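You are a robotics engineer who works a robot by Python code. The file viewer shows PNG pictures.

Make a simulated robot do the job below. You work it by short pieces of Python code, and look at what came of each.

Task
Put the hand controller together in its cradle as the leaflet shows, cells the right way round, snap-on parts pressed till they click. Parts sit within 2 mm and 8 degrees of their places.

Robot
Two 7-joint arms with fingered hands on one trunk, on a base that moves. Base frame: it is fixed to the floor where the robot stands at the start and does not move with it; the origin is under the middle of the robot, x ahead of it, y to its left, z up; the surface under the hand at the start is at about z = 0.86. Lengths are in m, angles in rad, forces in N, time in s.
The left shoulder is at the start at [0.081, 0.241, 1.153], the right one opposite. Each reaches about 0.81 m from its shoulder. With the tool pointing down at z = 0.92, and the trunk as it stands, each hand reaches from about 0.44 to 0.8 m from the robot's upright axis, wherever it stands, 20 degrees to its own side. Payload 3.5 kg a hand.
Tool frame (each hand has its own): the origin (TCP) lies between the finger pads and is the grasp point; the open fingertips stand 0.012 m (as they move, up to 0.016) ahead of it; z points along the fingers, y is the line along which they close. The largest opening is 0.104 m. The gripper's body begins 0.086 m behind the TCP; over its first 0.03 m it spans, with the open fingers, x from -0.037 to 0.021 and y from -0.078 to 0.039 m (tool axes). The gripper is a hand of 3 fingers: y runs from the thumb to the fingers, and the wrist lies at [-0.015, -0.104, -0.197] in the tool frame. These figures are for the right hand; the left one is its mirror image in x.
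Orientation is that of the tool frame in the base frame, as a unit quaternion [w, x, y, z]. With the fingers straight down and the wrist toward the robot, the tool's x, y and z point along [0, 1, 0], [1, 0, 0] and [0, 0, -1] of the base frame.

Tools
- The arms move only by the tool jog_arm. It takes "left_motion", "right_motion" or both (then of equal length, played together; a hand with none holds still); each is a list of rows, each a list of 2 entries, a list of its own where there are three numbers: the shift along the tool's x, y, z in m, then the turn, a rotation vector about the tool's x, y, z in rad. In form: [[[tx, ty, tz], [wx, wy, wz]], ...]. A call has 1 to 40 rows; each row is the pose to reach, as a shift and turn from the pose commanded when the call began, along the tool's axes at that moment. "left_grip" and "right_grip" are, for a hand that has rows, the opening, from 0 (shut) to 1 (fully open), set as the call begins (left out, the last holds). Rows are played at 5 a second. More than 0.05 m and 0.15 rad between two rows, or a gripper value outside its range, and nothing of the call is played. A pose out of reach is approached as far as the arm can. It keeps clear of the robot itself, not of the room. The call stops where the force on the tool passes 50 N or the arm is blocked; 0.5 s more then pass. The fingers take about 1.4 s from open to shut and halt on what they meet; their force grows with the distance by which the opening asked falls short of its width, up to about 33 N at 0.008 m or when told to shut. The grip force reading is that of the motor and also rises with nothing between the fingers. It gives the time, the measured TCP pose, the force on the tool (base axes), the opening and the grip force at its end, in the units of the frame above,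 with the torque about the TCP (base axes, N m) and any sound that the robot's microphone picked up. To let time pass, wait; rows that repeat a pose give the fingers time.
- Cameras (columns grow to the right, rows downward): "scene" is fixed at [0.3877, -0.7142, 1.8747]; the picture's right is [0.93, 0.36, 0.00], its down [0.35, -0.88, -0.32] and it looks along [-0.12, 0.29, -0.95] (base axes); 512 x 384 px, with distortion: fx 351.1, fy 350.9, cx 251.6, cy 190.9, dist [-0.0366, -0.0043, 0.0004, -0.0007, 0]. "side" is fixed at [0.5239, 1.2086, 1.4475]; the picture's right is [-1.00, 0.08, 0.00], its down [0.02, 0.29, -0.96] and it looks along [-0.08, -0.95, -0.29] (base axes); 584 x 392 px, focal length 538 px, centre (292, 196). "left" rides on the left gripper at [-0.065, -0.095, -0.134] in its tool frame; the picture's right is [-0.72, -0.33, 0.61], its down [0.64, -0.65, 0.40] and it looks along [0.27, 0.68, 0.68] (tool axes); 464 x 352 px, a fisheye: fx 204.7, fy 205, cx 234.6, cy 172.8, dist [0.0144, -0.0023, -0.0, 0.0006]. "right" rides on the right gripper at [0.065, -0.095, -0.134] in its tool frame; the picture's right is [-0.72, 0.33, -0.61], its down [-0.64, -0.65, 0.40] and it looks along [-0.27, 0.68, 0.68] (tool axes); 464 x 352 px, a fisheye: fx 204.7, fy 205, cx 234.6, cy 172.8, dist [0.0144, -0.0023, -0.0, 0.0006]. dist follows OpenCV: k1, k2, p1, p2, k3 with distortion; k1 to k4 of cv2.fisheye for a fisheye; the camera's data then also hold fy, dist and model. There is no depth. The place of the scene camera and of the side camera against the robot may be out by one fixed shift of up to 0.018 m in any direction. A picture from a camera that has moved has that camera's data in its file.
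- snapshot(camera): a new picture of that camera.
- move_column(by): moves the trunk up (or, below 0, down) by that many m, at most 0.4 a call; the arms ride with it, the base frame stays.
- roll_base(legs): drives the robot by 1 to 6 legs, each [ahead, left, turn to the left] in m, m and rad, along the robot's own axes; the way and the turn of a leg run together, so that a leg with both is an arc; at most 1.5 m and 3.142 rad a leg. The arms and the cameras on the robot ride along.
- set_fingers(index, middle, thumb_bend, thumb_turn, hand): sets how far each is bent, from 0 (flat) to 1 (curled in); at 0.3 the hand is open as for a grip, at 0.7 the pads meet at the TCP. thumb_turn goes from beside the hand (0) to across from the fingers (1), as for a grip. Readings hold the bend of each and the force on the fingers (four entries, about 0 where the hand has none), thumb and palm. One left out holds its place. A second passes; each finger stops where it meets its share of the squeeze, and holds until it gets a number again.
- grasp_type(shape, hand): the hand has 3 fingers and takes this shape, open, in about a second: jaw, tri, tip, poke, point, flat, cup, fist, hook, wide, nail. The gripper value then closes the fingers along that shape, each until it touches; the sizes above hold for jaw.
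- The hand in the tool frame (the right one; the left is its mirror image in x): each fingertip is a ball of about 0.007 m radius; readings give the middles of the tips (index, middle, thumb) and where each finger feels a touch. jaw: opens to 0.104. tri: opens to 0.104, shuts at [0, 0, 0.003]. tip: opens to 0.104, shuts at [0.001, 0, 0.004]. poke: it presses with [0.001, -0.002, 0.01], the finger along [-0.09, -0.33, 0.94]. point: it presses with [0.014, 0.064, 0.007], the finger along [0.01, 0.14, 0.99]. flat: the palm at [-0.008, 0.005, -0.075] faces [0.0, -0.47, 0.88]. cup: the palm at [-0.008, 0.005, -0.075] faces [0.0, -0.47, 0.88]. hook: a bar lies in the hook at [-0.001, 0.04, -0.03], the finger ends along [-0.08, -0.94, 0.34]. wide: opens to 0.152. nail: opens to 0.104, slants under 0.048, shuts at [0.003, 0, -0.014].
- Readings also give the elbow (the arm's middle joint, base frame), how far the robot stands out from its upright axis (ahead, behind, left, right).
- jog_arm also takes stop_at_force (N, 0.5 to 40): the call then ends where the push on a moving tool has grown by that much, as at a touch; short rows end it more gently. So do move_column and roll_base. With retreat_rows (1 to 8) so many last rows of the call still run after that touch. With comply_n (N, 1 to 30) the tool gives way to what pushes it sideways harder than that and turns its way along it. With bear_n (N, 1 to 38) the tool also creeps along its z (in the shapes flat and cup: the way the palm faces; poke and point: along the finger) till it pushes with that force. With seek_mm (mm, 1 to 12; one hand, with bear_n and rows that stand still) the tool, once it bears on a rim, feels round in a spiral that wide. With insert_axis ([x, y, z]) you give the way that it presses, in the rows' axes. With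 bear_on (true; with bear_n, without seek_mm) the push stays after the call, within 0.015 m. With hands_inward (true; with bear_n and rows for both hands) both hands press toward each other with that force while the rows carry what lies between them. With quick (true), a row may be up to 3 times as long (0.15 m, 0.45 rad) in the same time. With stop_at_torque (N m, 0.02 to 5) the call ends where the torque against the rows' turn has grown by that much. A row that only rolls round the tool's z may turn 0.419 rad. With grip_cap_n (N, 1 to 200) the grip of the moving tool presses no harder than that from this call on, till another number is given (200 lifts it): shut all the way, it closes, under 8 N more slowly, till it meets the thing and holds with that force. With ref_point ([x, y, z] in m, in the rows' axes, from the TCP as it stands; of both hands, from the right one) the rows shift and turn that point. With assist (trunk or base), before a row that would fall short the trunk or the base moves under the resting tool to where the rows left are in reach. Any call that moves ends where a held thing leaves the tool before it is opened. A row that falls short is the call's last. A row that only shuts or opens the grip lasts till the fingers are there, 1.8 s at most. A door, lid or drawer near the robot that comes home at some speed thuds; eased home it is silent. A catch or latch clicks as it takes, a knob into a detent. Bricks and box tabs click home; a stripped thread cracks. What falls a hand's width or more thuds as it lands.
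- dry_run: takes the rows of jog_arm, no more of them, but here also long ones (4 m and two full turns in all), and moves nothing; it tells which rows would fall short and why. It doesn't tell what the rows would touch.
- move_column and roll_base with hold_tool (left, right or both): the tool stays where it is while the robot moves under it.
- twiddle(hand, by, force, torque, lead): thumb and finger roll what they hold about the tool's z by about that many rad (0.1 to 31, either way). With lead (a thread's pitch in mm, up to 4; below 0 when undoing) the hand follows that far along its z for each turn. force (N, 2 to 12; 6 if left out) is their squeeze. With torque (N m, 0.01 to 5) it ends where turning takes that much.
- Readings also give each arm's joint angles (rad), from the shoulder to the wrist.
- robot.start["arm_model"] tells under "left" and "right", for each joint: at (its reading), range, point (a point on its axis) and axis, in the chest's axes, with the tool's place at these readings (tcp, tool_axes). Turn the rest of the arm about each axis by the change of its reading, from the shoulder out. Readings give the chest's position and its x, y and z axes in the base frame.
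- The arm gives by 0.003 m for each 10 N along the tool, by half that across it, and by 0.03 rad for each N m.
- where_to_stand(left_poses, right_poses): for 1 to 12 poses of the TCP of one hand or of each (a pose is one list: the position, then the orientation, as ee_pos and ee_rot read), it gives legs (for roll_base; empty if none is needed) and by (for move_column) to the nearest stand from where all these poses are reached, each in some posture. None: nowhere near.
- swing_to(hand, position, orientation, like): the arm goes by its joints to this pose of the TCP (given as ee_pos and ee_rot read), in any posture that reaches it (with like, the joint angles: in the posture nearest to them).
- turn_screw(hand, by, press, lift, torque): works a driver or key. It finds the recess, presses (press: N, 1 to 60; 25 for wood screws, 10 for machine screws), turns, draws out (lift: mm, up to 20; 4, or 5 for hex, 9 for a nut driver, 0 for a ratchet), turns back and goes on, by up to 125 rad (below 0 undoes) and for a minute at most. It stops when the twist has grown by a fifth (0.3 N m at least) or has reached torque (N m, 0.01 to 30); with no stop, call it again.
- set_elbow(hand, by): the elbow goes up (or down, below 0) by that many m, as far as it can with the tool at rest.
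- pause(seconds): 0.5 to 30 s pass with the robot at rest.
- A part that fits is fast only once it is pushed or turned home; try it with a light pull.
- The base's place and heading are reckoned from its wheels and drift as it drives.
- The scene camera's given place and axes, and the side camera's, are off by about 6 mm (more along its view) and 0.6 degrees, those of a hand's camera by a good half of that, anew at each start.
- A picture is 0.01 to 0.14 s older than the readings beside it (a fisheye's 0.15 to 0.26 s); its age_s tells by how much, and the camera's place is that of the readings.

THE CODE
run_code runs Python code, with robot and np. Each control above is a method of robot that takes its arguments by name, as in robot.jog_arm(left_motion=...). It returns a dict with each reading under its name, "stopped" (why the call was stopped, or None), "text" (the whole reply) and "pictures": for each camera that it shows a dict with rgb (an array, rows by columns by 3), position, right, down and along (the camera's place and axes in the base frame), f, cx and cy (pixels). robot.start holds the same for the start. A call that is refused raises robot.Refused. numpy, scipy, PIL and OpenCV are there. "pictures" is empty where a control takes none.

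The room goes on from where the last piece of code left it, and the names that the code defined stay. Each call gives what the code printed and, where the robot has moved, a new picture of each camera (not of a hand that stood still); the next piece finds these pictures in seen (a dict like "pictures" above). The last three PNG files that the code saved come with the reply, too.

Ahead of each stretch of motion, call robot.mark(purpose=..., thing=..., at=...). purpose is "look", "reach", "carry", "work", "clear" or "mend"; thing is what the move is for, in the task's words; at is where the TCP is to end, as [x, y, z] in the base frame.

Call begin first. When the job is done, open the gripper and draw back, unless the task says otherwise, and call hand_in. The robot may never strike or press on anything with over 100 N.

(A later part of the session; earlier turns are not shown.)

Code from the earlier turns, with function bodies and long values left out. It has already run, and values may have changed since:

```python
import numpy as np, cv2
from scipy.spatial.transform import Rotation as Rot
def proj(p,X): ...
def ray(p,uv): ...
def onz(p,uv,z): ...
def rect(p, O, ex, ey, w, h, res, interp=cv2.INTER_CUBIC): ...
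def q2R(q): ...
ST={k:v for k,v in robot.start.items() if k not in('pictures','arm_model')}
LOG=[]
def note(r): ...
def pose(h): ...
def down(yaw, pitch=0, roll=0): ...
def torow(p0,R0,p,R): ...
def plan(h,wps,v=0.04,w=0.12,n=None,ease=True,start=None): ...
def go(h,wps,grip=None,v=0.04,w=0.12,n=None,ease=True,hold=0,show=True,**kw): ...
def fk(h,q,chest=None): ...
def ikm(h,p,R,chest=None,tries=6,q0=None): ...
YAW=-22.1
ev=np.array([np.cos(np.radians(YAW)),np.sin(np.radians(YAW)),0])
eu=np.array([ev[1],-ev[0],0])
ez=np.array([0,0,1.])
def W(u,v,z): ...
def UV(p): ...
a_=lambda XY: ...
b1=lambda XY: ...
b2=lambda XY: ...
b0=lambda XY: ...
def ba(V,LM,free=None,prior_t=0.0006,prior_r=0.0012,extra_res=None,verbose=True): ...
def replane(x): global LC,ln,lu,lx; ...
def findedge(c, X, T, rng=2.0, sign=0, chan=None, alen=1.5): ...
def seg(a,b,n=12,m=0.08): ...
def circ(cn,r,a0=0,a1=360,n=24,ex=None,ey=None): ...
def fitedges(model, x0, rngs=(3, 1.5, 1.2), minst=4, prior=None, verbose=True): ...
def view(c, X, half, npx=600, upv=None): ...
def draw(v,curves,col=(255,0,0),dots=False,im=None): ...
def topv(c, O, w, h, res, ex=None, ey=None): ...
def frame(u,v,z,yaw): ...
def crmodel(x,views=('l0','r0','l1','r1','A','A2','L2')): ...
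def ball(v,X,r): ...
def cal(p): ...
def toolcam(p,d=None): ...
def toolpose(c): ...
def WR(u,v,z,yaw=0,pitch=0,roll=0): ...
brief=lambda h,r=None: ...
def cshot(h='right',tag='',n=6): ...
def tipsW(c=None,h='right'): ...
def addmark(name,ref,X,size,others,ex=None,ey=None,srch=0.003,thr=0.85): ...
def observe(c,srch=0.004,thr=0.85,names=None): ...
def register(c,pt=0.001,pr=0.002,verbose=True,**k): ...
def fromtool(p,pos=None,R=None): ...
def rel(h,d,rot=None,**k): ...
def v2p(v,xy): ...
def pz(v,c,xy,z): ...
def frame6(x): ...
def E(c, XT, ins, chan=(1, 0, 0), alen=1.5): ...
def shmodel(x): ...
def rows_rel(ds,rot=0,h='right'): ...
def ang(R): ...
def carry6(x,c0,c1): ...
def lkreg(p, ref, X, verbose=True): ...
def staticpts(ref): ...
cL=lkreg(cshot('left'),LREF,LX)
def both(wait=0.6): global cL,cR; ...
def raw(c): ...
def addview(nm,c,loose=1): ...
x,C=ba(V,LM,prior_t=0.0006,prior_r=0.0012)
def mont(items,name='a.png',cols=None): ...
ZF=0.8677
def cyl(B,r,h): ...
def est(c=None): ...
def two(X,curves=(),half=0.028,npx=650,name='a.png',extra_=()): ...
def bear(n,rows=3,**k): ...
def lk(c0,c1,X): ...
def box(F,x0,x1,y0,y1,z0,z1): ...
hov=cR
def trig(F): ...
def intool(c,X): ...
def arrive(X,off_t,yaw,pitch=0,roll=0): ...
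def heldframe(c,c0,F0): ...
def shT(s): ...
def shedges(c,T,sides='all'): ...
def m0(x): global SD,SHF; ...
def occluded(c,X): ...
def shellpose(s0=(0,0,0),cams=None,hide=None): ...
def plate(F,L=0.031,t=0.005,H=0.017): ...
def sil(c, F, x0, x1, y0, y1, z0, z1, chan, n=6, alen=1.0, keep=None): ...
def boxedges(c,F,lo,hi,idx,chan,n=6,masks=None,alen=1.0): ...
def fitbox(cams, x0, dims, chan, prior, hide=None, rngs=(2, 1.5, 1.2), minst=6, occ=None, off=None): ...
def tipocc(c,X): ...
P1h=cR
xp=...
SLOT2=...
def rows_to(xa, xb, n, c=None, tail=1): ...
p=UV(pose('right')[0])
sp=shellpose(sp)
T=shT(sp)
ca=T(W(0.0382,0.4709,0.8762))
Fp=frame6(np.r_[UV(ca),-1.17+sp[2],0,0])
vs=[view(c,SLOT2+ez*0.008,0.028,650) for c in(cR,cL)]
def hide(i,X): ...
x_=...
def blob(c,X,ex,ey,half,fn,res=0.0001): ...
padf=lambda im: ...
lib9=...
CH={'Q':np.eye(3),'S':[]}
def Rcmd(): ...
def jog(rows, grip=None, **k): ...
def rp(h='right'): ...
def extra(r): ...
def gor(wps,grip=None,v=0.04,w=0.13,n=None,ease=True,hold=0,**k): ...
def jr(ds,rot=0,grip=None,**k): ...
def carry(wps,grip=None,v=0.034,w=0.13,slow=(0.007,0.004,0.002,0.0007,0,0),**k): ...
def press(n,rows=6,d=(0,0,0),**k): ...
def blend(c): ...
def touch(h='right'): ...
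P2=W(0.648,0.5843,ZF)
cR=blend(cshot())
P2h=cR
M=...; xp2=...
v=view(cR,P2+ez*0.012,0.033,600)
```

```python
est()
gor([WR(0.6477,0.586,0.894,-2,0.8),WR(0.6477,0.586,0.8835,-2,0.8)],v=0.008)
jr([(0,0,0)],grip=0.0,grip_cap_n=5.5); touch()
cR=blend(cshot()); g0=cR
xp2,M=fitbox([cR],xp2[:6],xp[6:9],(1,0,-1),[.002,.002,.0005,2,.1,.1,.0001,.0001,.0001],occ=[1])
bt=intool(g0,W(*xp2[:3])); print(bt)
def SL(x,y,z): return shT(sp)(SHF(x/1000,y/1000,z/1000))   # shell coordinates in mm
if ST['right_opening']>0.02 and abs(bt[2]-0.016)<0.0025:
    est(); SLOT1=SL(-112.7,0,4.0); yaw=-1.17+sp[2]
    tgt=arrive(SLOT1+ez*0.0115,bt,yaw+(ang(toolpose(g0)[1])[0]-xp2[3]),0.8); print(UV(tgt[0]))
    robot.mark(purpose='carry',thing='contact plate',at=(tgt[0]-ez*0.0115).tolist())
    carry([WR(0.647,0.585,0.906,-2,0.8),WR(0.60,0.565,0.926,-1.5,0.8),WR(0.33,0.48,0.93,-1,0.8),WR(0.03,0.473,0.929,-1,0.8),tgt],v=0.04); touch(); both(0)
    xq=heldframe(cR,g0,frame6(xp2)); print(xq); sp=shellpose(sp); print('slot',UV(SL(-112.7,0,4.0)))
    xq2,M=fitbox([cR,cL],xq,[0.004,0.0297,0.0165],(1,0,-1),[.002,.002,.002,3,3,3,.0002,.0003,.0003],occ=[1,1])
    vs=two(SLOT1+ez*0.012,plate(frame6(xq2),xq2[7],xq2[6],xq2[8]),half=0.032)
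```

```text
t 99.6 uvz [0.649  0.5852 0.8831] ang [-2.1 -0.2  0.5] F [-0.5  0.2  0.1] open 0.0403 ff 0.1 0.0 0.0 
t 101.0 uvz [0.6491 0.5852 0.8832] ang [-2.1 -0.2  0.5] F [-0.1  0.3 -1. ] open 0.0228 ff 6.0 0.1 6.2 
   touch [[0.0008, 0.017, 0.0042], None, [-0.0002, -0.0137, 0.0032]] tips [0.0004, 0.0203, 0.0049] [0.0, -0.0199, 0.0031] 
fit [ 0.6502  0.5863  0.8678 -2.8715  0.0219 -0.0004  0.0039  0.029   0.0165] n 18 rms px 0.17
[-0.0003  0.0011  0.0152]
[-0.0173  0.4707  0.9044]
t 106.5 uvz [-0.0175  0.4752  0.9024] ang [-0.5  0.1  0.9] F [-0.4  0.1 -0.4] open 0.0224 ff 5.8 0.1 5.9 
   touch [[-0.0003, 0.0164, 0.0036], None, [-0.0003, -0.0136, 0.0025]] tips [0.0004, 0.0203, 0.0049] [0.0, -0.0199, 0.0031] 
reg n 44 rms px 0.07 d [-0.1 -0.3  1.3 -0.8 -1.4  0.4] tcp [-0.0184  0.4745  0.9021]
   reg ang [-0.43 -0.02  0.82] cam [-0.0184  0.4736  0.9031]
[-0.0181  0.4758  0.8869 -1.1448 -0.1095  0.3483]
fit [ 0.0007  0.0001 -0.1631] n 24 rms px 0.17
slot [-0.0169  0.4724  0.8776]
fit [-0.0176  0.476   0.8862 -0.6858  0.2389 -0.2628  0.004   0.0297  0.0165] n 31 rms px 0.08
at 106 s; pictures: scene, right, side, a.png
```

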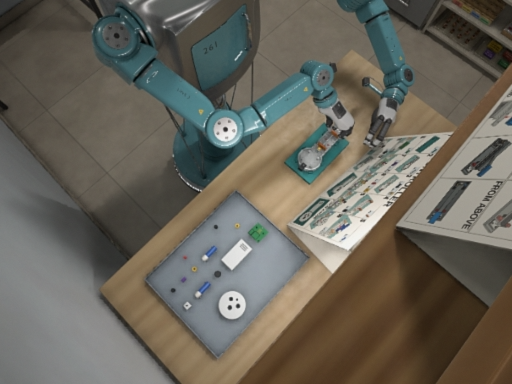

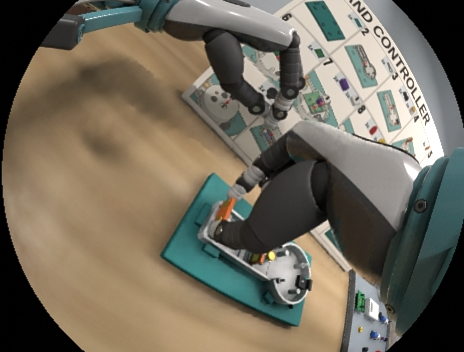

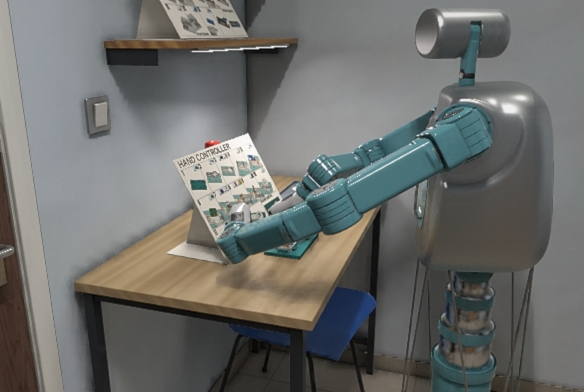

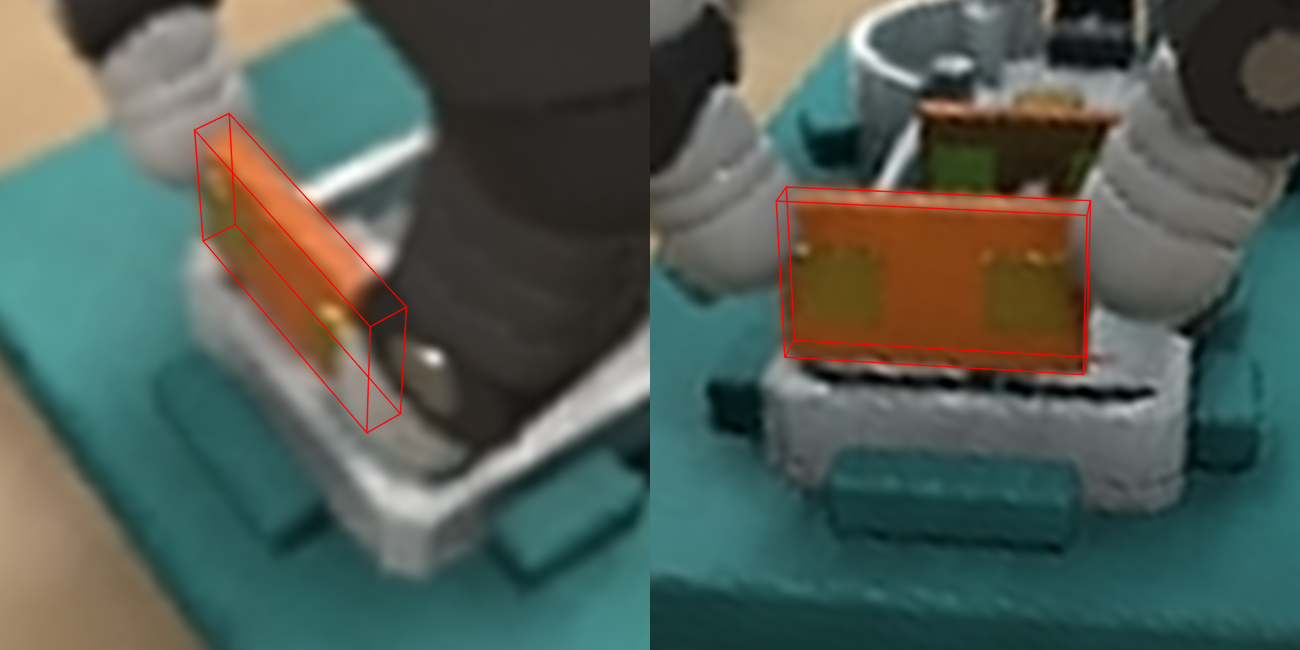

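```python
est(); dd=(0.0006,-0.0036)
jr([(dd[0]*.6,dd[1]*.6,0),(*dd,-0.0007),(*dd,-0.002),(*dd,-0.004),(*dd,-0.0055),(*dd,-0.0066),(*dd,-0.007),(*dd,-0.007),(*dd,-0.007)],rot=-0.5,stop_at_force=2.5); touch(); cp=cR; both(0)
xq3,M=fitbox([cR,cL],heldframe(cR,cp,frame6(xq2)),[0.004,0.0297,0.0165],(1,0,-1),[.002,.002,.002,3,3,3,.0001,.0001,.0001],lambda i,X:UV(X)[:,2]<0.886,occ=[1,1])
vs=two(SLOT1+ez*0.008,plate(frame6(np.r_[UV(SL(-112.7,0,4.0)),-1.2,0,0]),0.0297,0.004,0.0165),half=0.032)
```

```text
t 108.4 uvz [-0.0182  0.4707  0.895 ] ang [-1.  -0.1  0.9] F [ 0.4 -0.1  0.2] open 0.0224 ff 5.8 0.1 5.9 
   touch [[0.0007, 0.0157, 0.004], None, [-0.0006, -0.0142, 0.0035]] tips [0.0004, 0.0203, 0.0049] [0.0, -0.0199, 0.0031] 
reg n 46 rms px 0.08 d [-0.4  0.   1.2 -0.9 -1.3 -1.5] tcp [-0.0179  0.4712  0.8946]
   reg ang [-0.98 -0.02  0.78] cam [-0.0179  0.4707  0.8958]
fit [-0.0171  0.4727  0.8787 -1.0324  0.2287 -0.7234  0.004   0.0297  0.0165] n 14 rms px 0.04
at 108 s; pictures: scene, right, side, a.png
```

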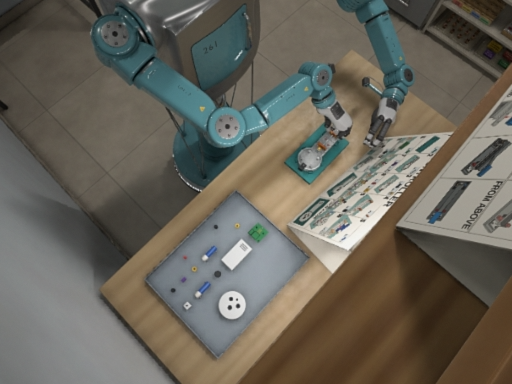

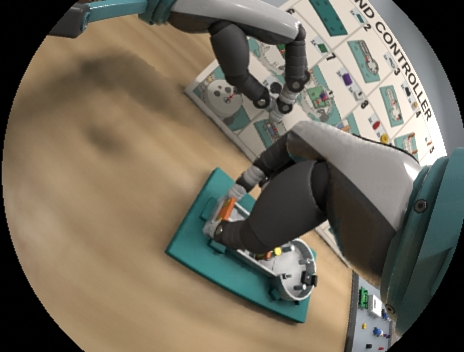

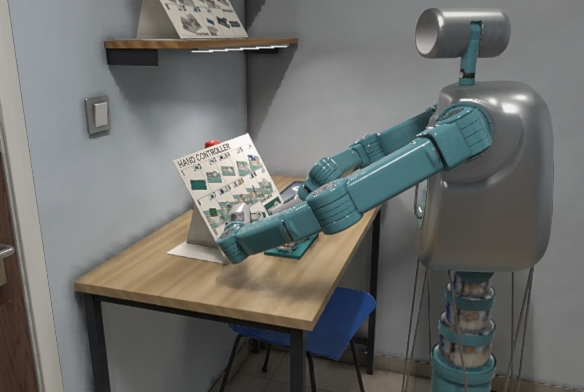

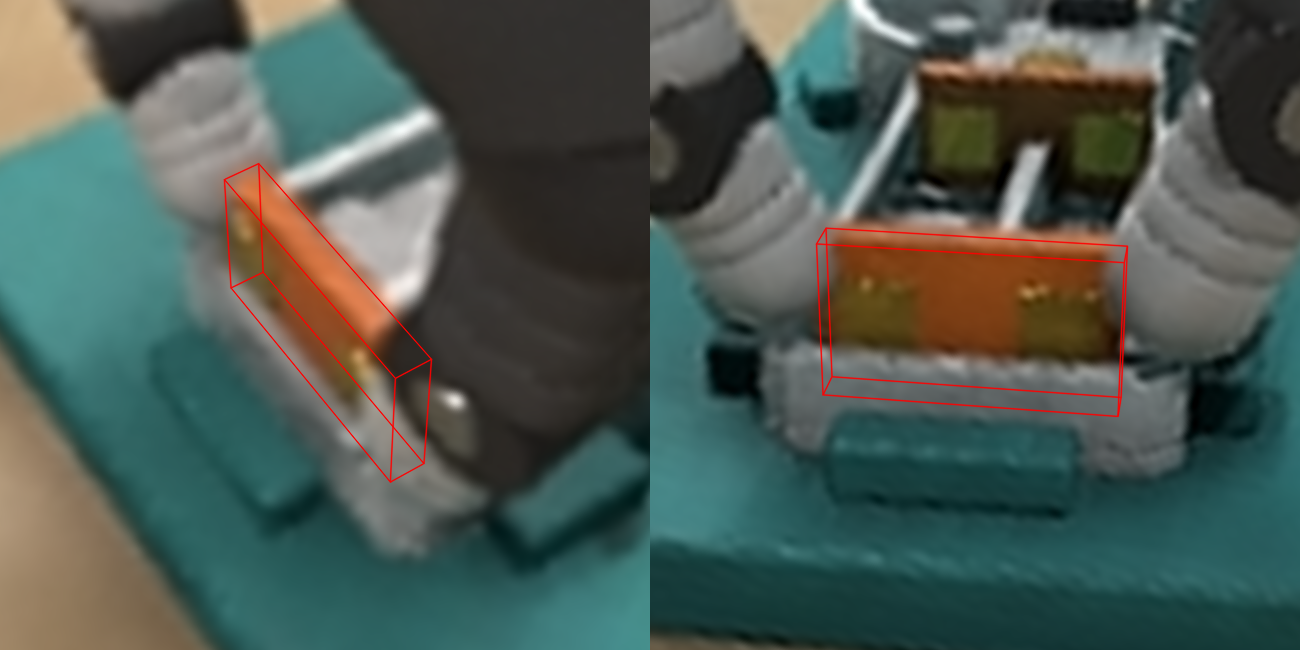

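```python
jr([(0.0002,-0.0002,-0.001),(0.0002,-0.0002,-0.002),(0.0002,-0.0002,-0.0028),(0.0002,-0.0002,-0.003)],stop_at_force=3); touch()
robot.mark(purpose='clear',thing='contact plate',at=W(-0.018,0.471,0.915).tolist())
jr([(0,0,0),(0,0,0),(0,0,0.0005)],grip=0.36)
p=UV(pose('right')[0])
robot.mark(purpose='reach',thing='cell',at=W(0.575,0.49,0.88).tolist())
gor([WR(p[0],p[1],0.912,-1,0.8),WR(0.02,0.472,0.926,-1,0.5),WR(0.13,0.475,0.925,-1,0)],v=0.03)
r=note(robot.grasp_type(shape='jaw',hand='right')); both(0); sp=shellpose(sp); T=shT(sp); PL3=(cR,cL)
Fs=[frame6(np.r_[UV(SL(x,0,4.0)),-1.17+sp[2],0,0]) for x in(-112.7,-56.7)]
v1=view(cR,SL(-85,0,10),(0.05,0.04),700); v2=view(cL,SL(-100,0,12),(0.04,0.032),700)
mont([draw(v,plate(Fs[0],0.0297,0.004,0.0165)[:1]+plate(Fs[1],0.0297,0.004,0.0165)[:1]) for v in(v1,v2)])
```

```text
t 109.9 uvz [-0.0164  0.4708  0.8937] ang [-1. -0.  1.] F [0.6 1.5 1.4] open 0.022 ff 6.7 0.0 6.0 STOP
   | stopped in row 4 (right hand): the force on the tool changed by as much as was asked; the commanded pose now lies on the row's line, as far along as t
   touch [[-0.0001, 0.0166, 0.0047], None, [0.0002, -0.0139, 0.0042]] tips [-0.0005, 0.0207, 0.0046] [0.0, -0.0199, 0.0031] 
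t 111.8 uvz [-0.0177  0.4702  0.8955] ang [-1. -0.  1.] F [ 0.4  0.3 -0.4] open 0.0381 ff 0.0 0.0 0.0 
t 113.9 uvz [0.1289 0.4751 0.9251] ang [-0.9  0.1  0.1] F [0.3 0.2 0.4] open 0.0381 ff 0.0 0.1 0.1 
reg n 62 rms px 0.13 d [ 0.2  0.6  0.2 -0.1  0.6 -2.1] tcp [0.1297 0.4755 0.9247]
   reg ang [-0.93  0.11  0.06] cam [0.129  0.4756 0.9249]
fit [-0.0003  0.0006  0.3213] n 74 rms px 0.36
at 115 s; pictures: scene, right, side, a.png
```

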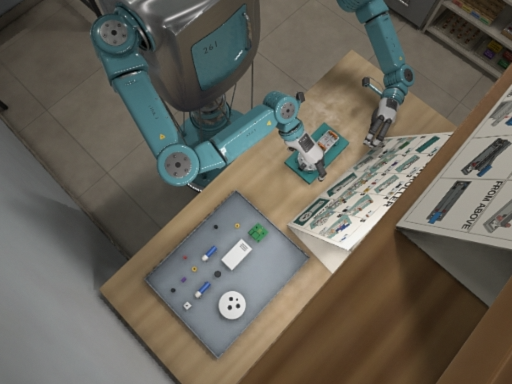

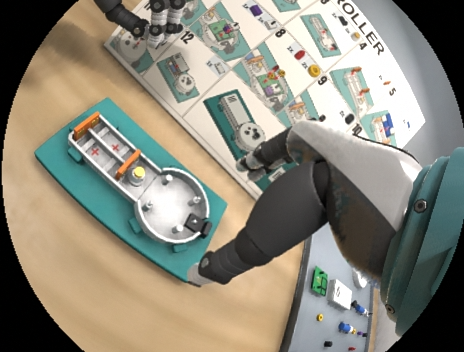

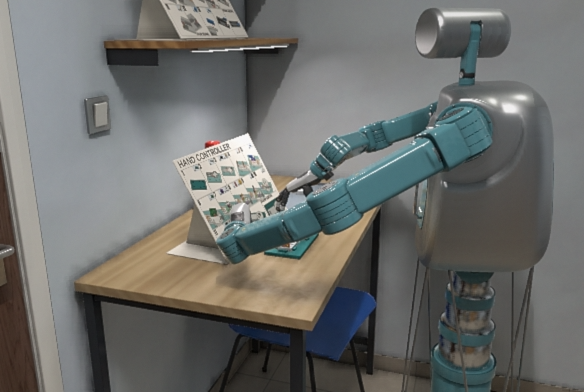

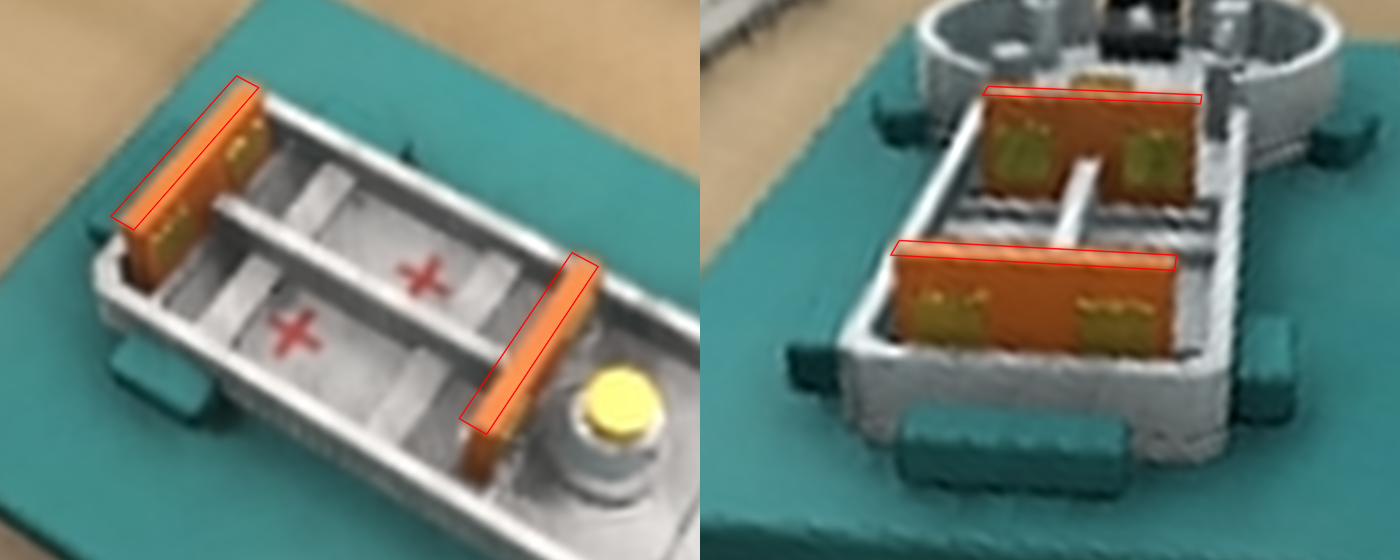

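```python
HID=lambda q:(q[:,0]<-0.012)
sp=shellpose((0.0007,0.0003,0),hide=HID); T=shT(sp)
def inshell(X):
    return (SHF.R.T@(Rot.from_rotvec(-ez*np.radians(sp[2])).as_matrix()@(np.asarray(X)-shT(sp)(SHF.O)).T)).T*1000
for x_ in(-112.7,-56.7):
    xx,M=fitbox([cR,cL],np.r_[UV(SL(x_,0,4.0)),-1,0,0],[0.004,0.0297,0.0165],(1,0,-1),[.003,.003,.001,5,3,3,.0003,.0002,.0001],lambda i,X:(UV(X)[:,2]<0.886)|((i==1)&(x_>-60)&(abs(UV(X)[:,1]-0.4715)<0.007)),minst=4); print(inshell(W(*xx[:3])).round(1))
def cellcurves(F,L=0.05,r=0.007): return [circ(F(s*L/2,0,0),r,ex=F.R[:,1],ey=F.R[:,2])[0] for s in(-1,1)]
def celledges(c,F,L,r,plus=1):
    ax=F.R[:,0]; d=c['position']-F.O; d-=ax*(d@ax); D=np.linalg.norm(d); d/=D; n=np.cross(ax,d); out=[]; blue=(-1,0,1); white=(.5,.5,0)
    for s in(-1,1):
        o=F.O+r*(n*s*np.sqrt(1-(r/D)**2)+d*r/D)
        out.append(E(c,seg(o-ax*plus*L*0.47,o+ax*plus*L*0.2,10,0),F.O,blue))
    for s,ch in((-plus,blue),(plus,white)):
        facing=(c['position']-F(s*L/2,0,0))@ax*s>0
        a=np.radians(np.linspace(-50,50,7))[:,None]; dd=-d if facing else d
        out.append(E(c,(F(s*L/2,0,0)+r*(np.cos(a)*dd+np.sin(a)*n),-np.sin(a)*dd+np.cos(a)*n),F.O,ch))
    return out
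def fitcell(cams,x0,prior,occ=None,plus=1,use=None,rngs=(2.5,1.5,1.2)):
    def md0(x): return [e for c in cams for e in celledges(c,frame6(x),x[6],x[7],plus)]
    ms=[np.ones(len(e[1]),bool) for e in md0(np.array(x0,float))]
    for j,e in enumerate(md0(np.array(x0,float))):
        if occ is not None and occ[j//4]: ms[j]&=~tipocc(e[0],e[1])
        if use is not None and not use[j//4][j%4]: ms[j][:]=False
    def md(x): return [(e[0],e[1][m],e[2][m],e[3]) for e,m in zip(md0(x),ms) if m.any()]
    x=fitedges(md,x0,rngs,minst=4,prior=prior); return x,md(x)
P1b=blend(P1h)
print(UV(onz(P1b,[(103,262),(158,297)],0.876)),UV(onz(hov,[(270,258)],0.876)))
xc2,M=fitcell([P1b,P2h],[0.566,0.497,0.8755,-1,0,0,0.05,0.007],[.004,.004,.002,3,.1,.1,.002,.001],rngs=(5,3,1.5,1.2))
xc1,M1=fitcell([C['Br'],C['Rs']],[0.503,0.445,0.8755,-1,0,0,xc2[6],xc2[7]],[.004,.004,.002,3,.1,.1,.0002,.0002],use=[[1,1,1,1],[1,1,1,0]],rngs=(3,2,1.2))
vs=[view(c,W(*x[:3]),0.035,450) for c,x in((P1b,xc2),(P2h,xc2),(C['Br'],xc1))]
mont([draw(v,[m[1] for m in M+M1 if m[0] is v['src']],dots=True) for v in vs])
```

```text
fit [0.0007 0.0005 0.2692] n 66 rms px 0.18
fit [-0.0167  0.4721  0.8776  0.2209 -1.1609  0.0059  0.0036  0.0297  0.0165] n 37 rms px 0.13
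[-112.4    0.1    3.9]
fit [ 0.039   0.4716  0.8778  0.5705 -0.0306  0.6439  0.0038  0.0296  0.0165] n 35 rms px 0.14
[-56.7   0.5   4.1]
[[0.5601 0.5008 0.876 ]
 [0.6072 0.5001 0.876 ]] [[0.5221 0.4395 0.876 ]]
fit [ 0.5693  0.5003  0.8769 -1.4579 -0.0031 -0.0001  0.0503  0.0066] n 40 rms px 0.25
fit [ 0.5017  0.4445  0.8748 -1.2063  0.0115  0.0002  0.0469  0.0065] n 69 rms px 0.66
at 115 s; pictures: a.png
```

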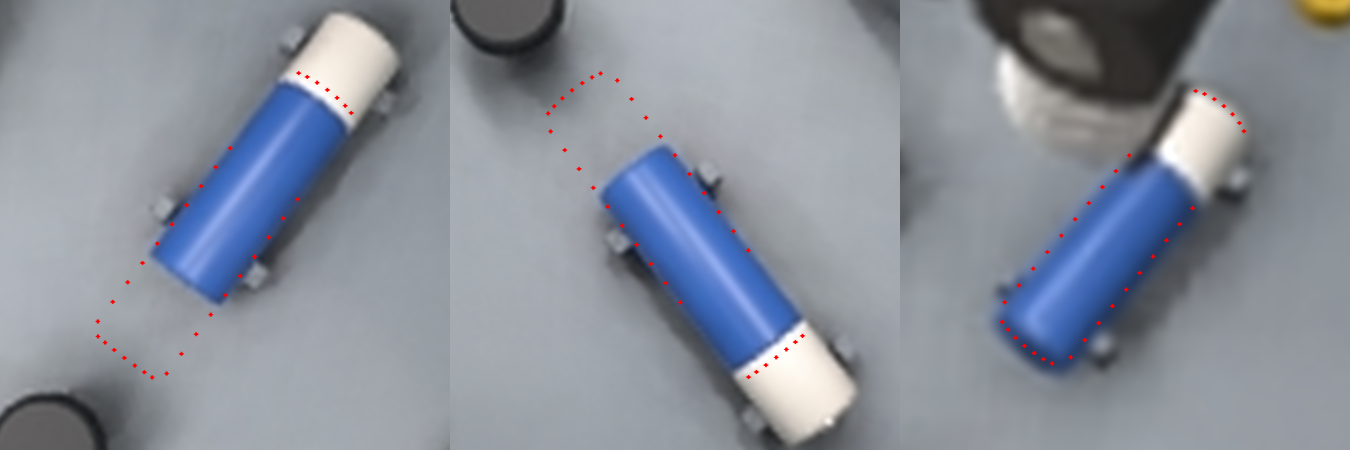

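```python
xc2,M=fitcell([P1b,P2h],[0.5835,0.500,0.8755,-1,0,0,0.048,0.007],[.004,.004,.002,3,.1,.1,.003,.001],rngs=(3,1.5,1.2))
xc1,M1=fitcell([C['Br'],C['Rs']],[0.501,0.4445,0.8755,-1,0,0,xc2[6],xc2[7]],[.004,.004,.002,3,.1,.1,.0002,.0002],use=[[1,1,1,1],[0,0,1,0]],rngs=(3,2,1.2))
vs=[view(c,W(*x[:3]),0.035,450) for c,x in((P1b,xc2),(P2h,xc2),(C['Br'],xc1))]
mont([draw(v,[m[1] for m in M+M1 if m[0] is v['src']],dots=True) for v in vs])
est()
for nm,(u,v_) in(('c1',xc1[:2]),('c2',xc2[:2])):
    rows=plan('right',[WR(0.3,0.46,0.93,50),WR(u-0.05,v_,0.925,150),WR(u,v_,0.90,179),WR(u,v_,0.879,179)],0.04,0.14); print(nm,len(rows),robot.dry_run(right_motion=rows)['text'][:400])
```

```text
fit [ 0.5826  0.5     0.876  -1.3872 -0.0003 -0.      0.048   0.0066] n 76 rms px 0.15
fit [ 0.5017  0.4444  0.8748 -1.5102  0.0114  0.0003  0.0469  0.0065] n 49 rms px 0.36
c1 25 right hand would fall short: row 25 (row 25: joint 7 at its end (1 is at the shoulder); short by 0.01 m and 0.017 rad; another posture of the arm reaches the last pose; with assist the robot looks for a place from which the rows are in reach)
right fingertips at the last pose, as now bent (base frame): [[0.169, -0.616, 0.876], [0.173, -0.599, 0.876], [0.278, -0.655, 0.879]]
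c2 25 right hand would fall short: row 17, 18, 19, 20, 21, 22, 23, 24, 25 (row 17: the arm is stretched; short by 0.012 m and 0.105 rad; the last pose is in reach with the trunk moved by -0.15 m; with assist the robot looks for a place from which the rows are in reach)
right fingertips at the last pose, as now bent (base frame): [[0.19, -0.711, 0.876], [0.194, -0.694, 0.876], [0.299, -0.751, 0.879]]
at 115 s; pictures: scene, side, a.png
```

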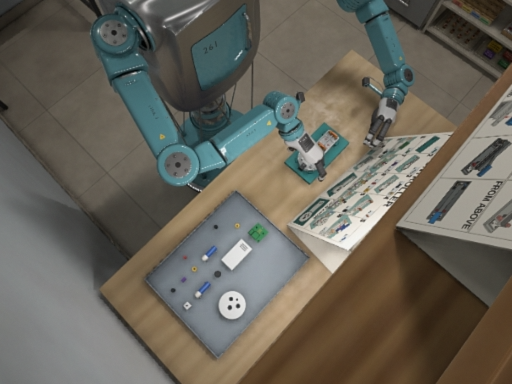

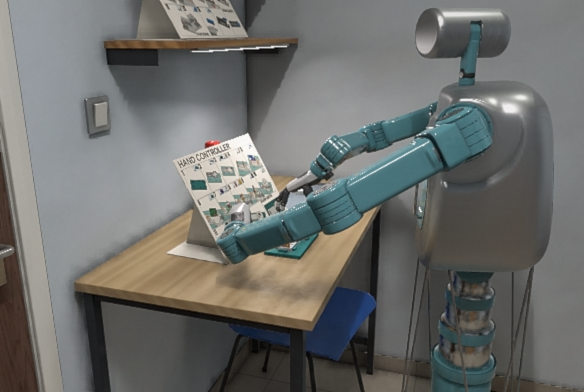

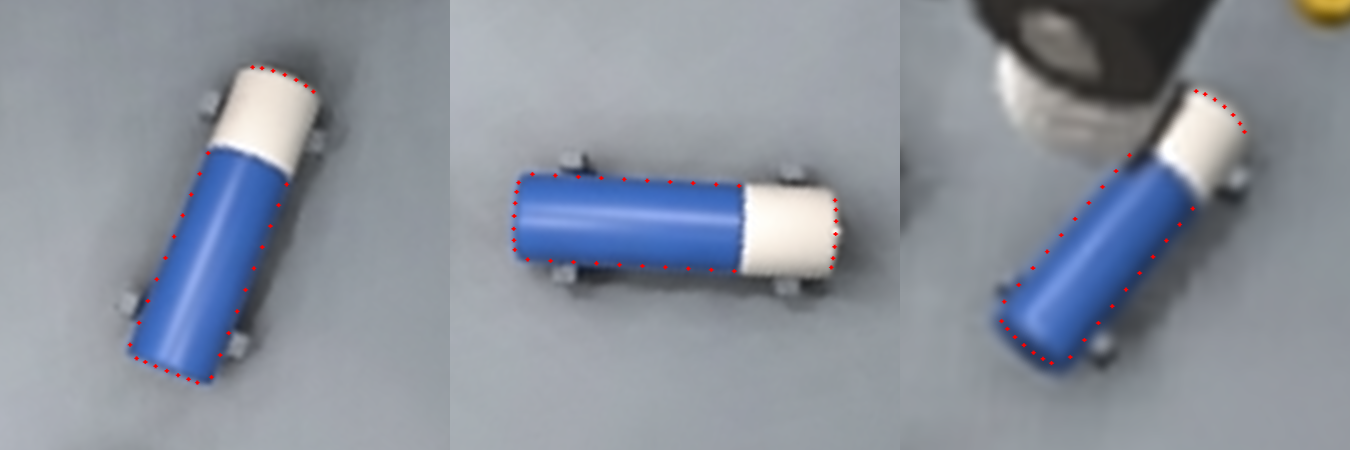

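```python
u,v_=0.501,0.4445
for yaw,pt,ro in[(178.7,0,0),(178.7,0,6),(178.7,0,-6),(178.7,-4,0),(178.7,4,0)]:
    q,e,m=ikm('right',*WR(u,v_,0.879,yaw,pt,ro),None,3); 
    rows=plan('right',[WR(0.3,0.46,0.93,50),WR(u-0.05,v_,0.925,150,pt,ro),WR(u,v_,0.90,yaw,pt,ro),WR(u,v_,0.877,yaw,pt,ro)],0.04,0.14)
    print(yaw,pt,ro,q.round(2),round(m,2),UV(fk('right',q)[2][3]).round(2),robot.dry_run(right_motion=rows)['text'].split('\n')[0][:170])
rows=plan('right',[WR(0.3,0.46,0.93,-30),WR(u-0.05,v_,0.925,-120),WR(u,v_,0.90,-181),WR(u,v_,0.877,-181)],0.04,0.14); print(robot.dry_run(right_motion=rows)['text'][:300])
```

```text
178.7 0 0 [ 1.5   0.61 -1.93  0.71 -1.26  1.81  0.08] 0.19 [0.48 0.29 1.18] right hand would fall short: row 25 (row 25: joint 7 at its end (1 is at the shoulder); short by 0.01 m and 0.0 rad; another posture of the arm reaches the last pose; wit
178.7 0 6 [ 1.51  0.6  -1.95  0.77 -1.31  1.8   0.18] 0.2 [0.47 0.29 1.18] every row is in reach
178.7 0 -6 [ 1.48  0.61 -1.9   0.63 -1.22  1.84 -0.04] 0.17 [0.47 0.29 1.17] right hand would fall short: row 23, 24, 25 (row 23: joint 6, 7 at its end (1 is at the shoulder); short by 0.004 m and 0.035 rad; another posture of the arm reaches the 
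178.7 -4 0 [ 1.52  0.7  -1.9   0.88 -1.29  1.74  0.16] 0.27 [0.5  0.28 1.19] every row is in reach
178.7 4 0 [ 1.45  0.49 -1.9   0.45 -1.29  1.91 -0.05] 0.09 [0.44 0.3  1.16] right hand would fall short: row 23, 24, 25 (row 23: joint 6, 7 at its end (1 is at the shoulder); short by 0.005 m and 0.052 rad; another posture of the arm reaches the 
right hand would fall short: row 26 (row 26: joint 7 at its end (1 is at the shoulder); short by 0.01 m and 0.017 rad; another posture of the arm reaches the last pose; with assist the robot looks for a place from which the rows are in reach)
right fingertips at the last pose, as now bent (base fram
at 115 s; pictures: scene, side
```

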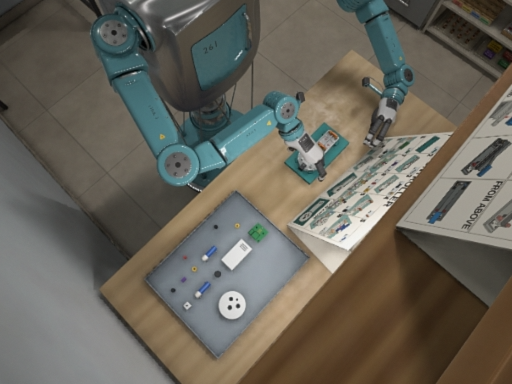

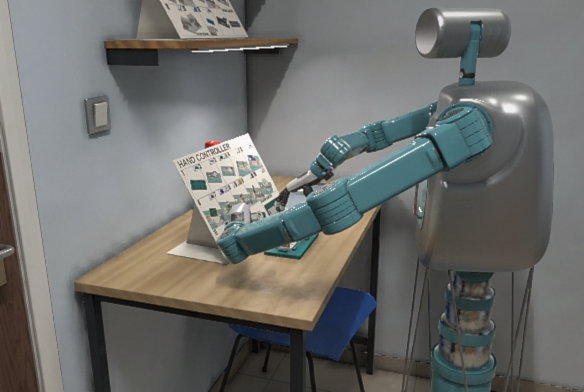

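```python
est()
robot.mark(purpose='reach',thing='cell',at=W(0.581,0.5005,0.88).tolist())
carry([WR(0.33,0.48,0.927,-1),WR(0.545,0.498,0.92,-1.4),WR(0.581,0.5005,0.899,-1.4)],grip=0.28,v=0.038); touch()
cR=blend(cshot()); C2h=cR; print(UV(toolpose(cR)[0]),UV(tipsW(cR)))
def cellvis(c,x):
    M=fitcell([c],x,[.003,.003,.0005,2,.1,.1,.0002,.0002],occ=[1]); return M
xk,M=cellvis(cR,np.r_[xc2[:2],0.8753,xc2[3:]])
v=view(cR,W(*xk[:3]),0.04,600); mont([draw(v,[m[1] for m in M],dots=True)])
```

```text
t 119.2 uvz [0.5817 0.5013 0.9008] ang [-1.4  0.2  0. ] F [ 0.1 -0.3 -0.6] open 0.0269 ff 0.0 0.0 0.0 
   touch None tips [0.0057, 0.0213, 0.0033] [0.0002, -0.0221, 0.0028] [-0.0112, 0.022, 0.0043]
[0.5823 0.501  0.9001] [[0.5771 0.5225 0.8968]
 [0.594  0.5228 0.8959]
 [0.5815 0.4789 0.8973]]
fit [ 0.5839  0.4991  0.8753 -1.3985  0.0002  0.      0.048   0.0065] n 30 rms px 0.15
at 119 s; pictures: scene, right, side, a.png
```

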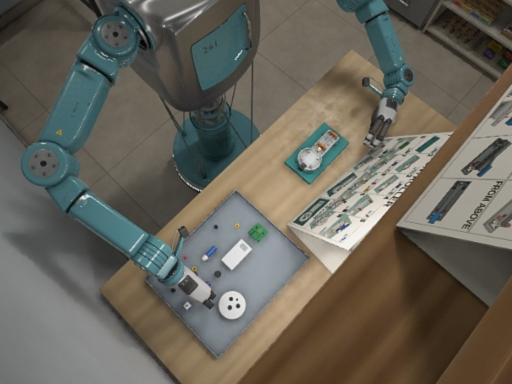

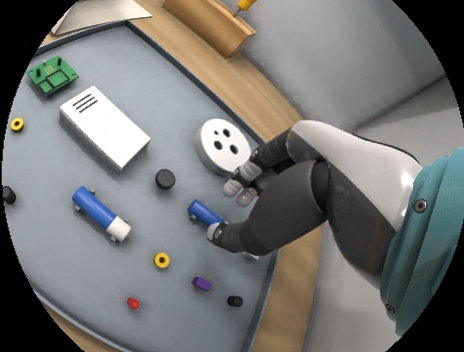

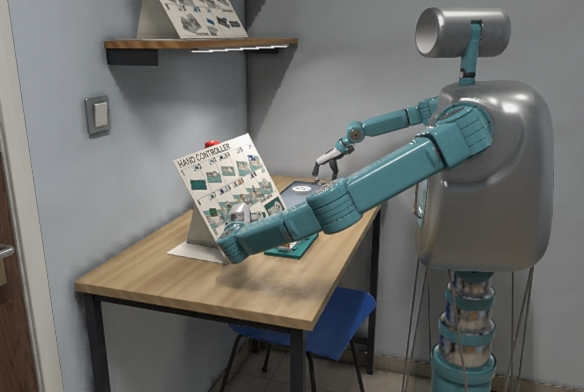

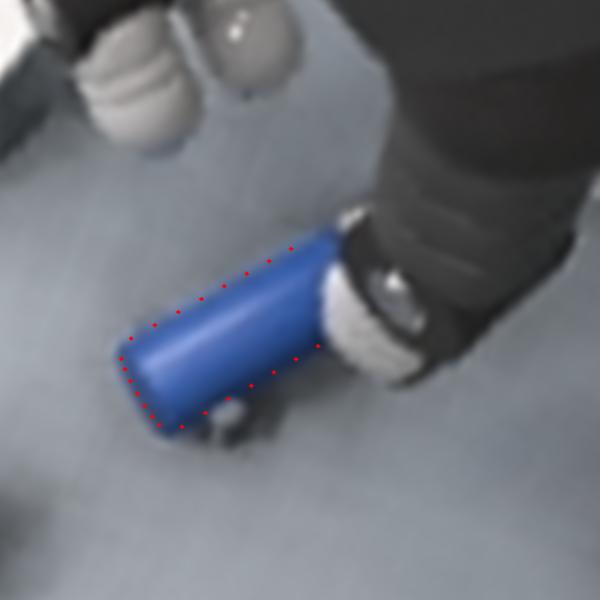

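```python
est()
gor([WR(0.5818,0.4994,0.890,-1.4),WR(0.5818,0.4994,0.8797,-1.4)],v=0.009)
jr([(0,0,0)],grip=0.0,grip_cap_n=10); touch()
cR=blend(cshot()); g0=cR; xk,M=cellvis(cR,xk); bt=intool(g0,W(*xk[:3])); print(bt)
if 0.004<ST['right_opening']<0.015:
    est(); BAYF=SL(-84.6,10,12.1); yaw=-1.17+sp[2]
    tgt=arrive(BAYF+ez*0.021,bt,yaw+(ang(toolpose(g0)[1])[0]-xk[3])); print(UV(tgt[0]))
    robot.mark(purpose='carry',thing='cell',at=(tgt[0]-ez*0.016).tolist())
    carry([WR(0.581,0.499,0.902,-1.4),WR(0.54,0.495,0.923,-1.4),WR(0.33,0.482,0.928,-1),WR(0.06,0.481,0.929,-1),tgt],v=0.038); touch(); both(0)
    xq=np.r_[heldframe(cR,g0,frame6(xk)),xk[6:]]; print(xq); sp=shellpose(sp,hide=HID)
    vs=two(BAYF+ez*0.012,cellcurves(frame6(xq),0.049,0.0068),half=0.04)
```

```text
t 120.6 uvz [0.5814 0.4973 0.8803] ang [-1.3  0.1  0.1] F [ 0.6 -0.5 -0.4] open 0.0269 ff 0.0 0.0 0.0 
t 121.9 uvz [0.5802 0.4981 0.8815] ang [-1.3  0.   0.3] F [1.4 2.2 3.4] open 0.0059 ff 7.6 1.8 6.0 
   touch [[0.0056, 0.0064, 0.0059], [-0.0106, 0.0057, 0.0058], [-0.0003, -0.0055, 0.0059]] tips [0.0061, 0.0101, 0.0052] [-0.0005, -0.0109, 0.0021] [-0.0113, 0.0109, 0.0037]
fit [ 0.582   0.4978  0.8752 -1.2141  0.0008  0.      0.048   0.0065] n 22 rms px 0.19
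[-0.0019 -0.0004  0.0059]
[0.0094 0.4819 0.9126]
t 122.9 uvz [0.577  0.4986 0.8996] ang [-1.3  0.2  0. ] F [ 0.5  0.4 -0.6] open 0.0002 ff 0.0 0.0 0.0 STOP
   | stopped in row 3 (right hand): the held thing left the tool; the commanded pose is now the measured one
   touch None tips [0.0062, 0.0054, 0.0052] [-0.0002, -0.007, 0.0033] [-0.0114, 0.0061, 0.0033]
reg n 1 rms px 0.01 d [ 0.2 -0.1  0.1  0.   0.2  0.2] tcp [0.5777 0.4985 0.8999]
   reg ang [-1.31  0.04  0.02] cam [0.5776 0.4983 0.8998]
[ 0.5796  0.4981  0.894  -1.1922 -0.0144 -0.1901  0.048   0.0065]
fit [0.0003 0.0006 0.3441] n 38 rms px 0.11
at 123 s; pictures: scene, right, side, a.png
```

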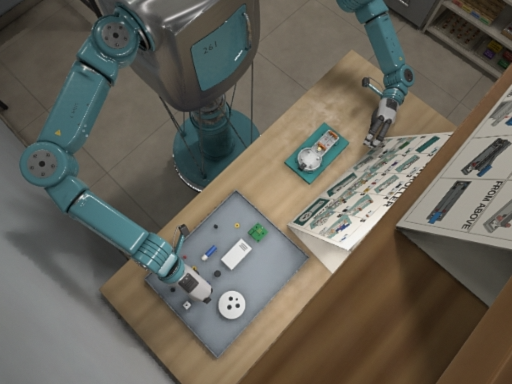

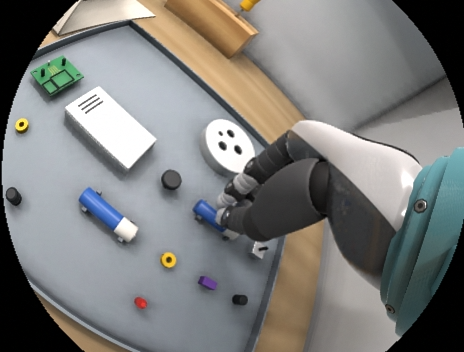

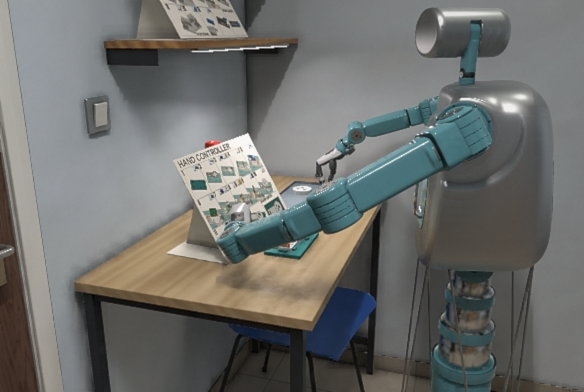

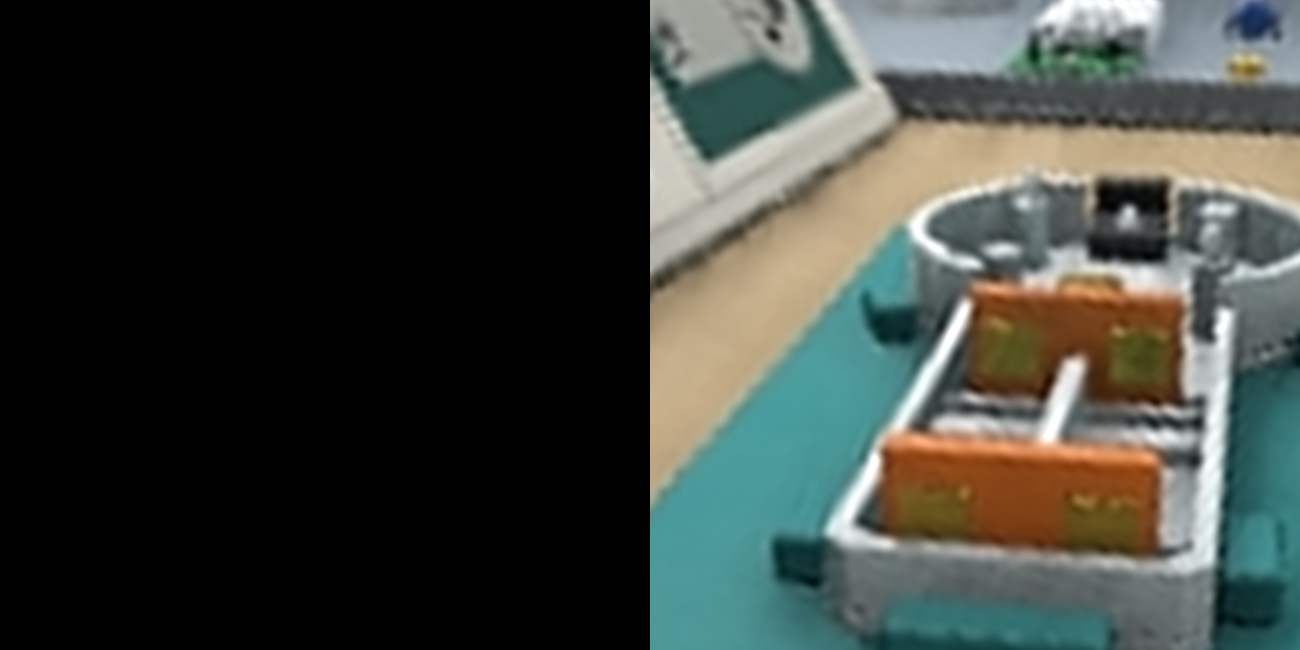

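```python
def cellcheck(x):
    global cR
    cR=blend(cshot()); y,M=cellvis(cR,x); print('   tcp',UV(toolpose(cR)[0]),'cell in tool',intool(cR,W(*y[:3]))); return y,M
xk,M=cellcheck(np.r_[0.5825,0.4985,xk[2:]]); est()
robot.mark(purpose='mend',thing='cell',at=W(xk[0]-0.002,xk[1],0.877).tolist())
gor([WR(xk[0]-0.002,xk[1]+0.0003,0.897,-1.3)],grip=0.26,n=3,hold=1)
jr([(0,0,-z) for z in(0.004,0.009,0.014,0.017,0.0195,0.022,0.024)],stop_at_force=2); touch()
xk,M=cellcheck(xk)
v=view(cR,W(*xk[:3]),0.035,600); mont([draw(v,[m[1] for m in M]+list(tipsW(cR)),dots=True)])
```

```text
fit [ 0.5831  0.499   0.8752 -2.7019  0.0037  0.0002  0.048   0.0065] n 29 rms px 0.13
   tcp [0.5773 0.4984 0.8997] cell in tool [-0.0057  0.0007  0.0245]
t 124.0 uvz [0.5802 0.4988 0.8973] ang [-1.4  0.1 -0.1] F [-1.1  0.3 -0.5] open 0.0262 ff 0.0 0.0 0.0 
t 126.0 uvz [0.5807 0.4984 0.8777] ang [-1.4  0.2  0. ] F [-0.2  0.   1. ] open 0.0263 ff 0.6 0.0 0.0 STOP
   | stopped in row 7 (right hand): the force on the tool changed by as much as was asked; the commanded pose now lies on the row's line, as far along as t
   touch [[0.0102, 0.0206, 0.0124], None, None] tips [0.0059, 0.0206, 0.0046] [-0.0005, -0.0215, 0.0032] [-0.0111, 0.0197, 0.0044]
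fit [ 0.5826  0.4976  0.8752 -1.9482  0.0027  0.0001  0.048   0.0066] n 28 rms px 0.25
   tcp [0.5806 0.4986 0.8777] cell in tool [-0.002  -0.001   0.0025]
at 126 s; pictures: scene, right, side, a.png
```

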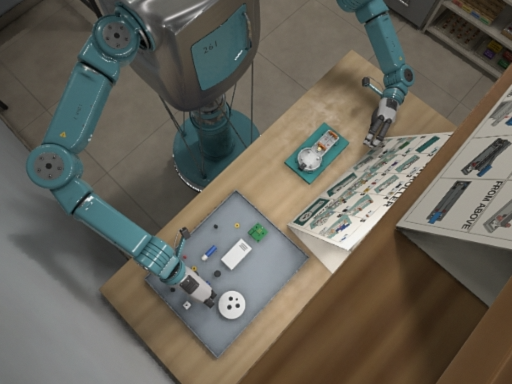

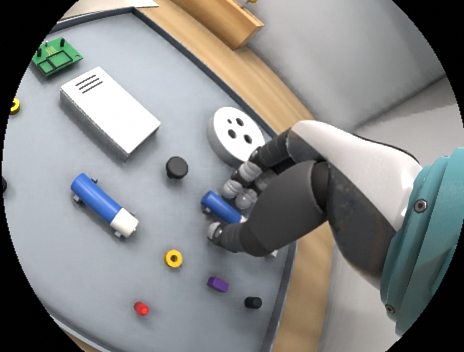

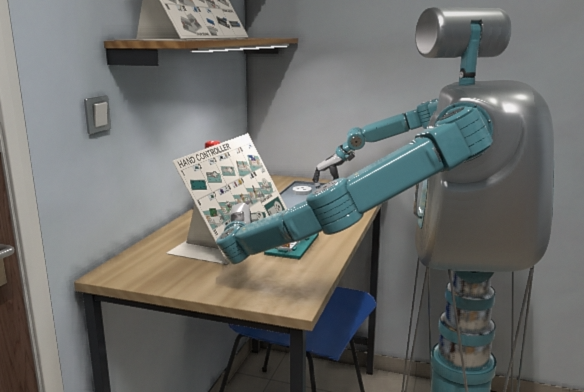

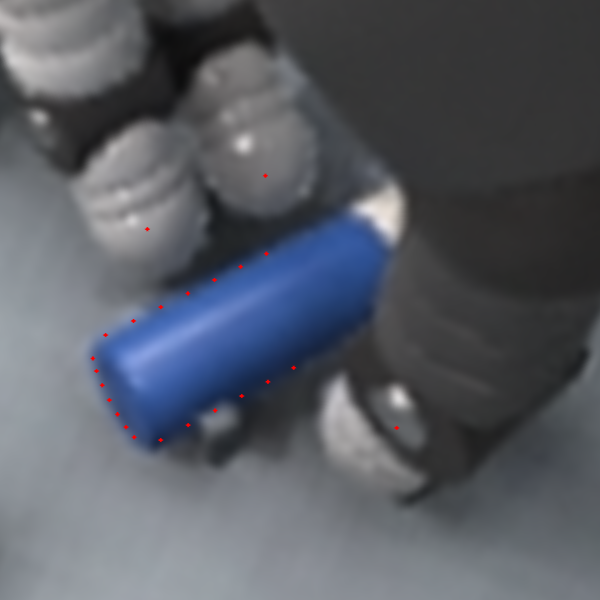

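```python
ZB=0.002
def tipsW(c=None,h='right'):
    p,R=pose(h) if c is None else toolpose(c); st=ST if c is None else c['st']; return p+(np.array(st[h+'_fingertips'])-[0,0,ZB])@R.T
p,R=pose('right'); row=torow(p,R,p+W(0,-0.0004,0),down(YAW-1.6,3))
jog([row]*3,bear_n=2.5); touch()
jr([(0,0,0)],grip=0.0,grip_cap_n=9,bear_n=2.5); touch()
xk,M=cellcheck(xk); g0=cR
jr([(0,0,0.002),(0,0,0.005),(0,0,0.010),(0,0,0.016),(0,0,0.02),(0,0,0.021),(0,0,0.021)]); touch()
cp=cR; cR=blend(cshot()); xq=np.r_[heldframe(cR,cp,frame6(xk)),xk[6:]]; xk2,M=cellvis(cR,xq); print(xq)
v=view(cR,W(*xq[:3]),0.035,600); mont([draw(v,cellcurves(frame6(xq),0.049,0.0068))])
```

```text
t 126.8 uvz [0.581  0.4981 0.8781] ang [-1.4  0.4  2.8] F [ 1.  -1.1  4.2] open 0.0277 ff 0.0 0.1 3.9 
   touch [None, None, [0.0039, -0.0253, 0.0122]] tips [0.0067, 0.0212, 0.0035] [-0.0005, -0.0215, 0.0032] [-0.0111, 0.0197, 0.0044]
t 128.2 uvz [0.5807 0.4984 0.8781] ang [-1.4  0.3  2.9] F [-0.6  1.5  2.3] open 0.0092 ff 4.9 4.0 6.6 
   touch [[0.0059, 0.0064, 0.0048], [-0.0109, 0.0062, 0.0053], [0.0, -0.0088, 0.0035]] tips [0.0061, 0.0112, 0.0037] [0.0, -0.0129, 0.0029] [-0.0109, 0.0109, 0.0036]
fit [ 0.5825  0.4987  0.8752 -1.453   0.0026  0.0001  0.048   0.0066] n 25 rms px 0.29
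   tcp [0.5802 0.4991 0.8784] cell in tool [-0.0023 -0.0005  0.0032]
t 129.8 uvz [0.5796 0.4981 0.8923] ang [-1.4  0.2  2.9] F [ 0.  -1.1  0.7] open 0.0001 ff 0.0 0.0 0.1 STOP
   | stopped in row 6 (right hand): the held thing left the tool; the commanded pose is now the measured one
   touch None tips [0.0058, 0.0051, 0.0042] [-0.0012, -0.0084, 0.0027] [-0.0114, 0.0044, 0.0043]
fit [ 0.5795  0.4892  0.8895 -1.7696  0.0076  0.0245  0.048   0.0066] n 16 rms px 0.27
[ 0.5821  0.4978  0.8895 -1.4609  0.0054  0.0244  0.048   0.0066]
at 130 s; pictures: scene, right, side, a.png
```

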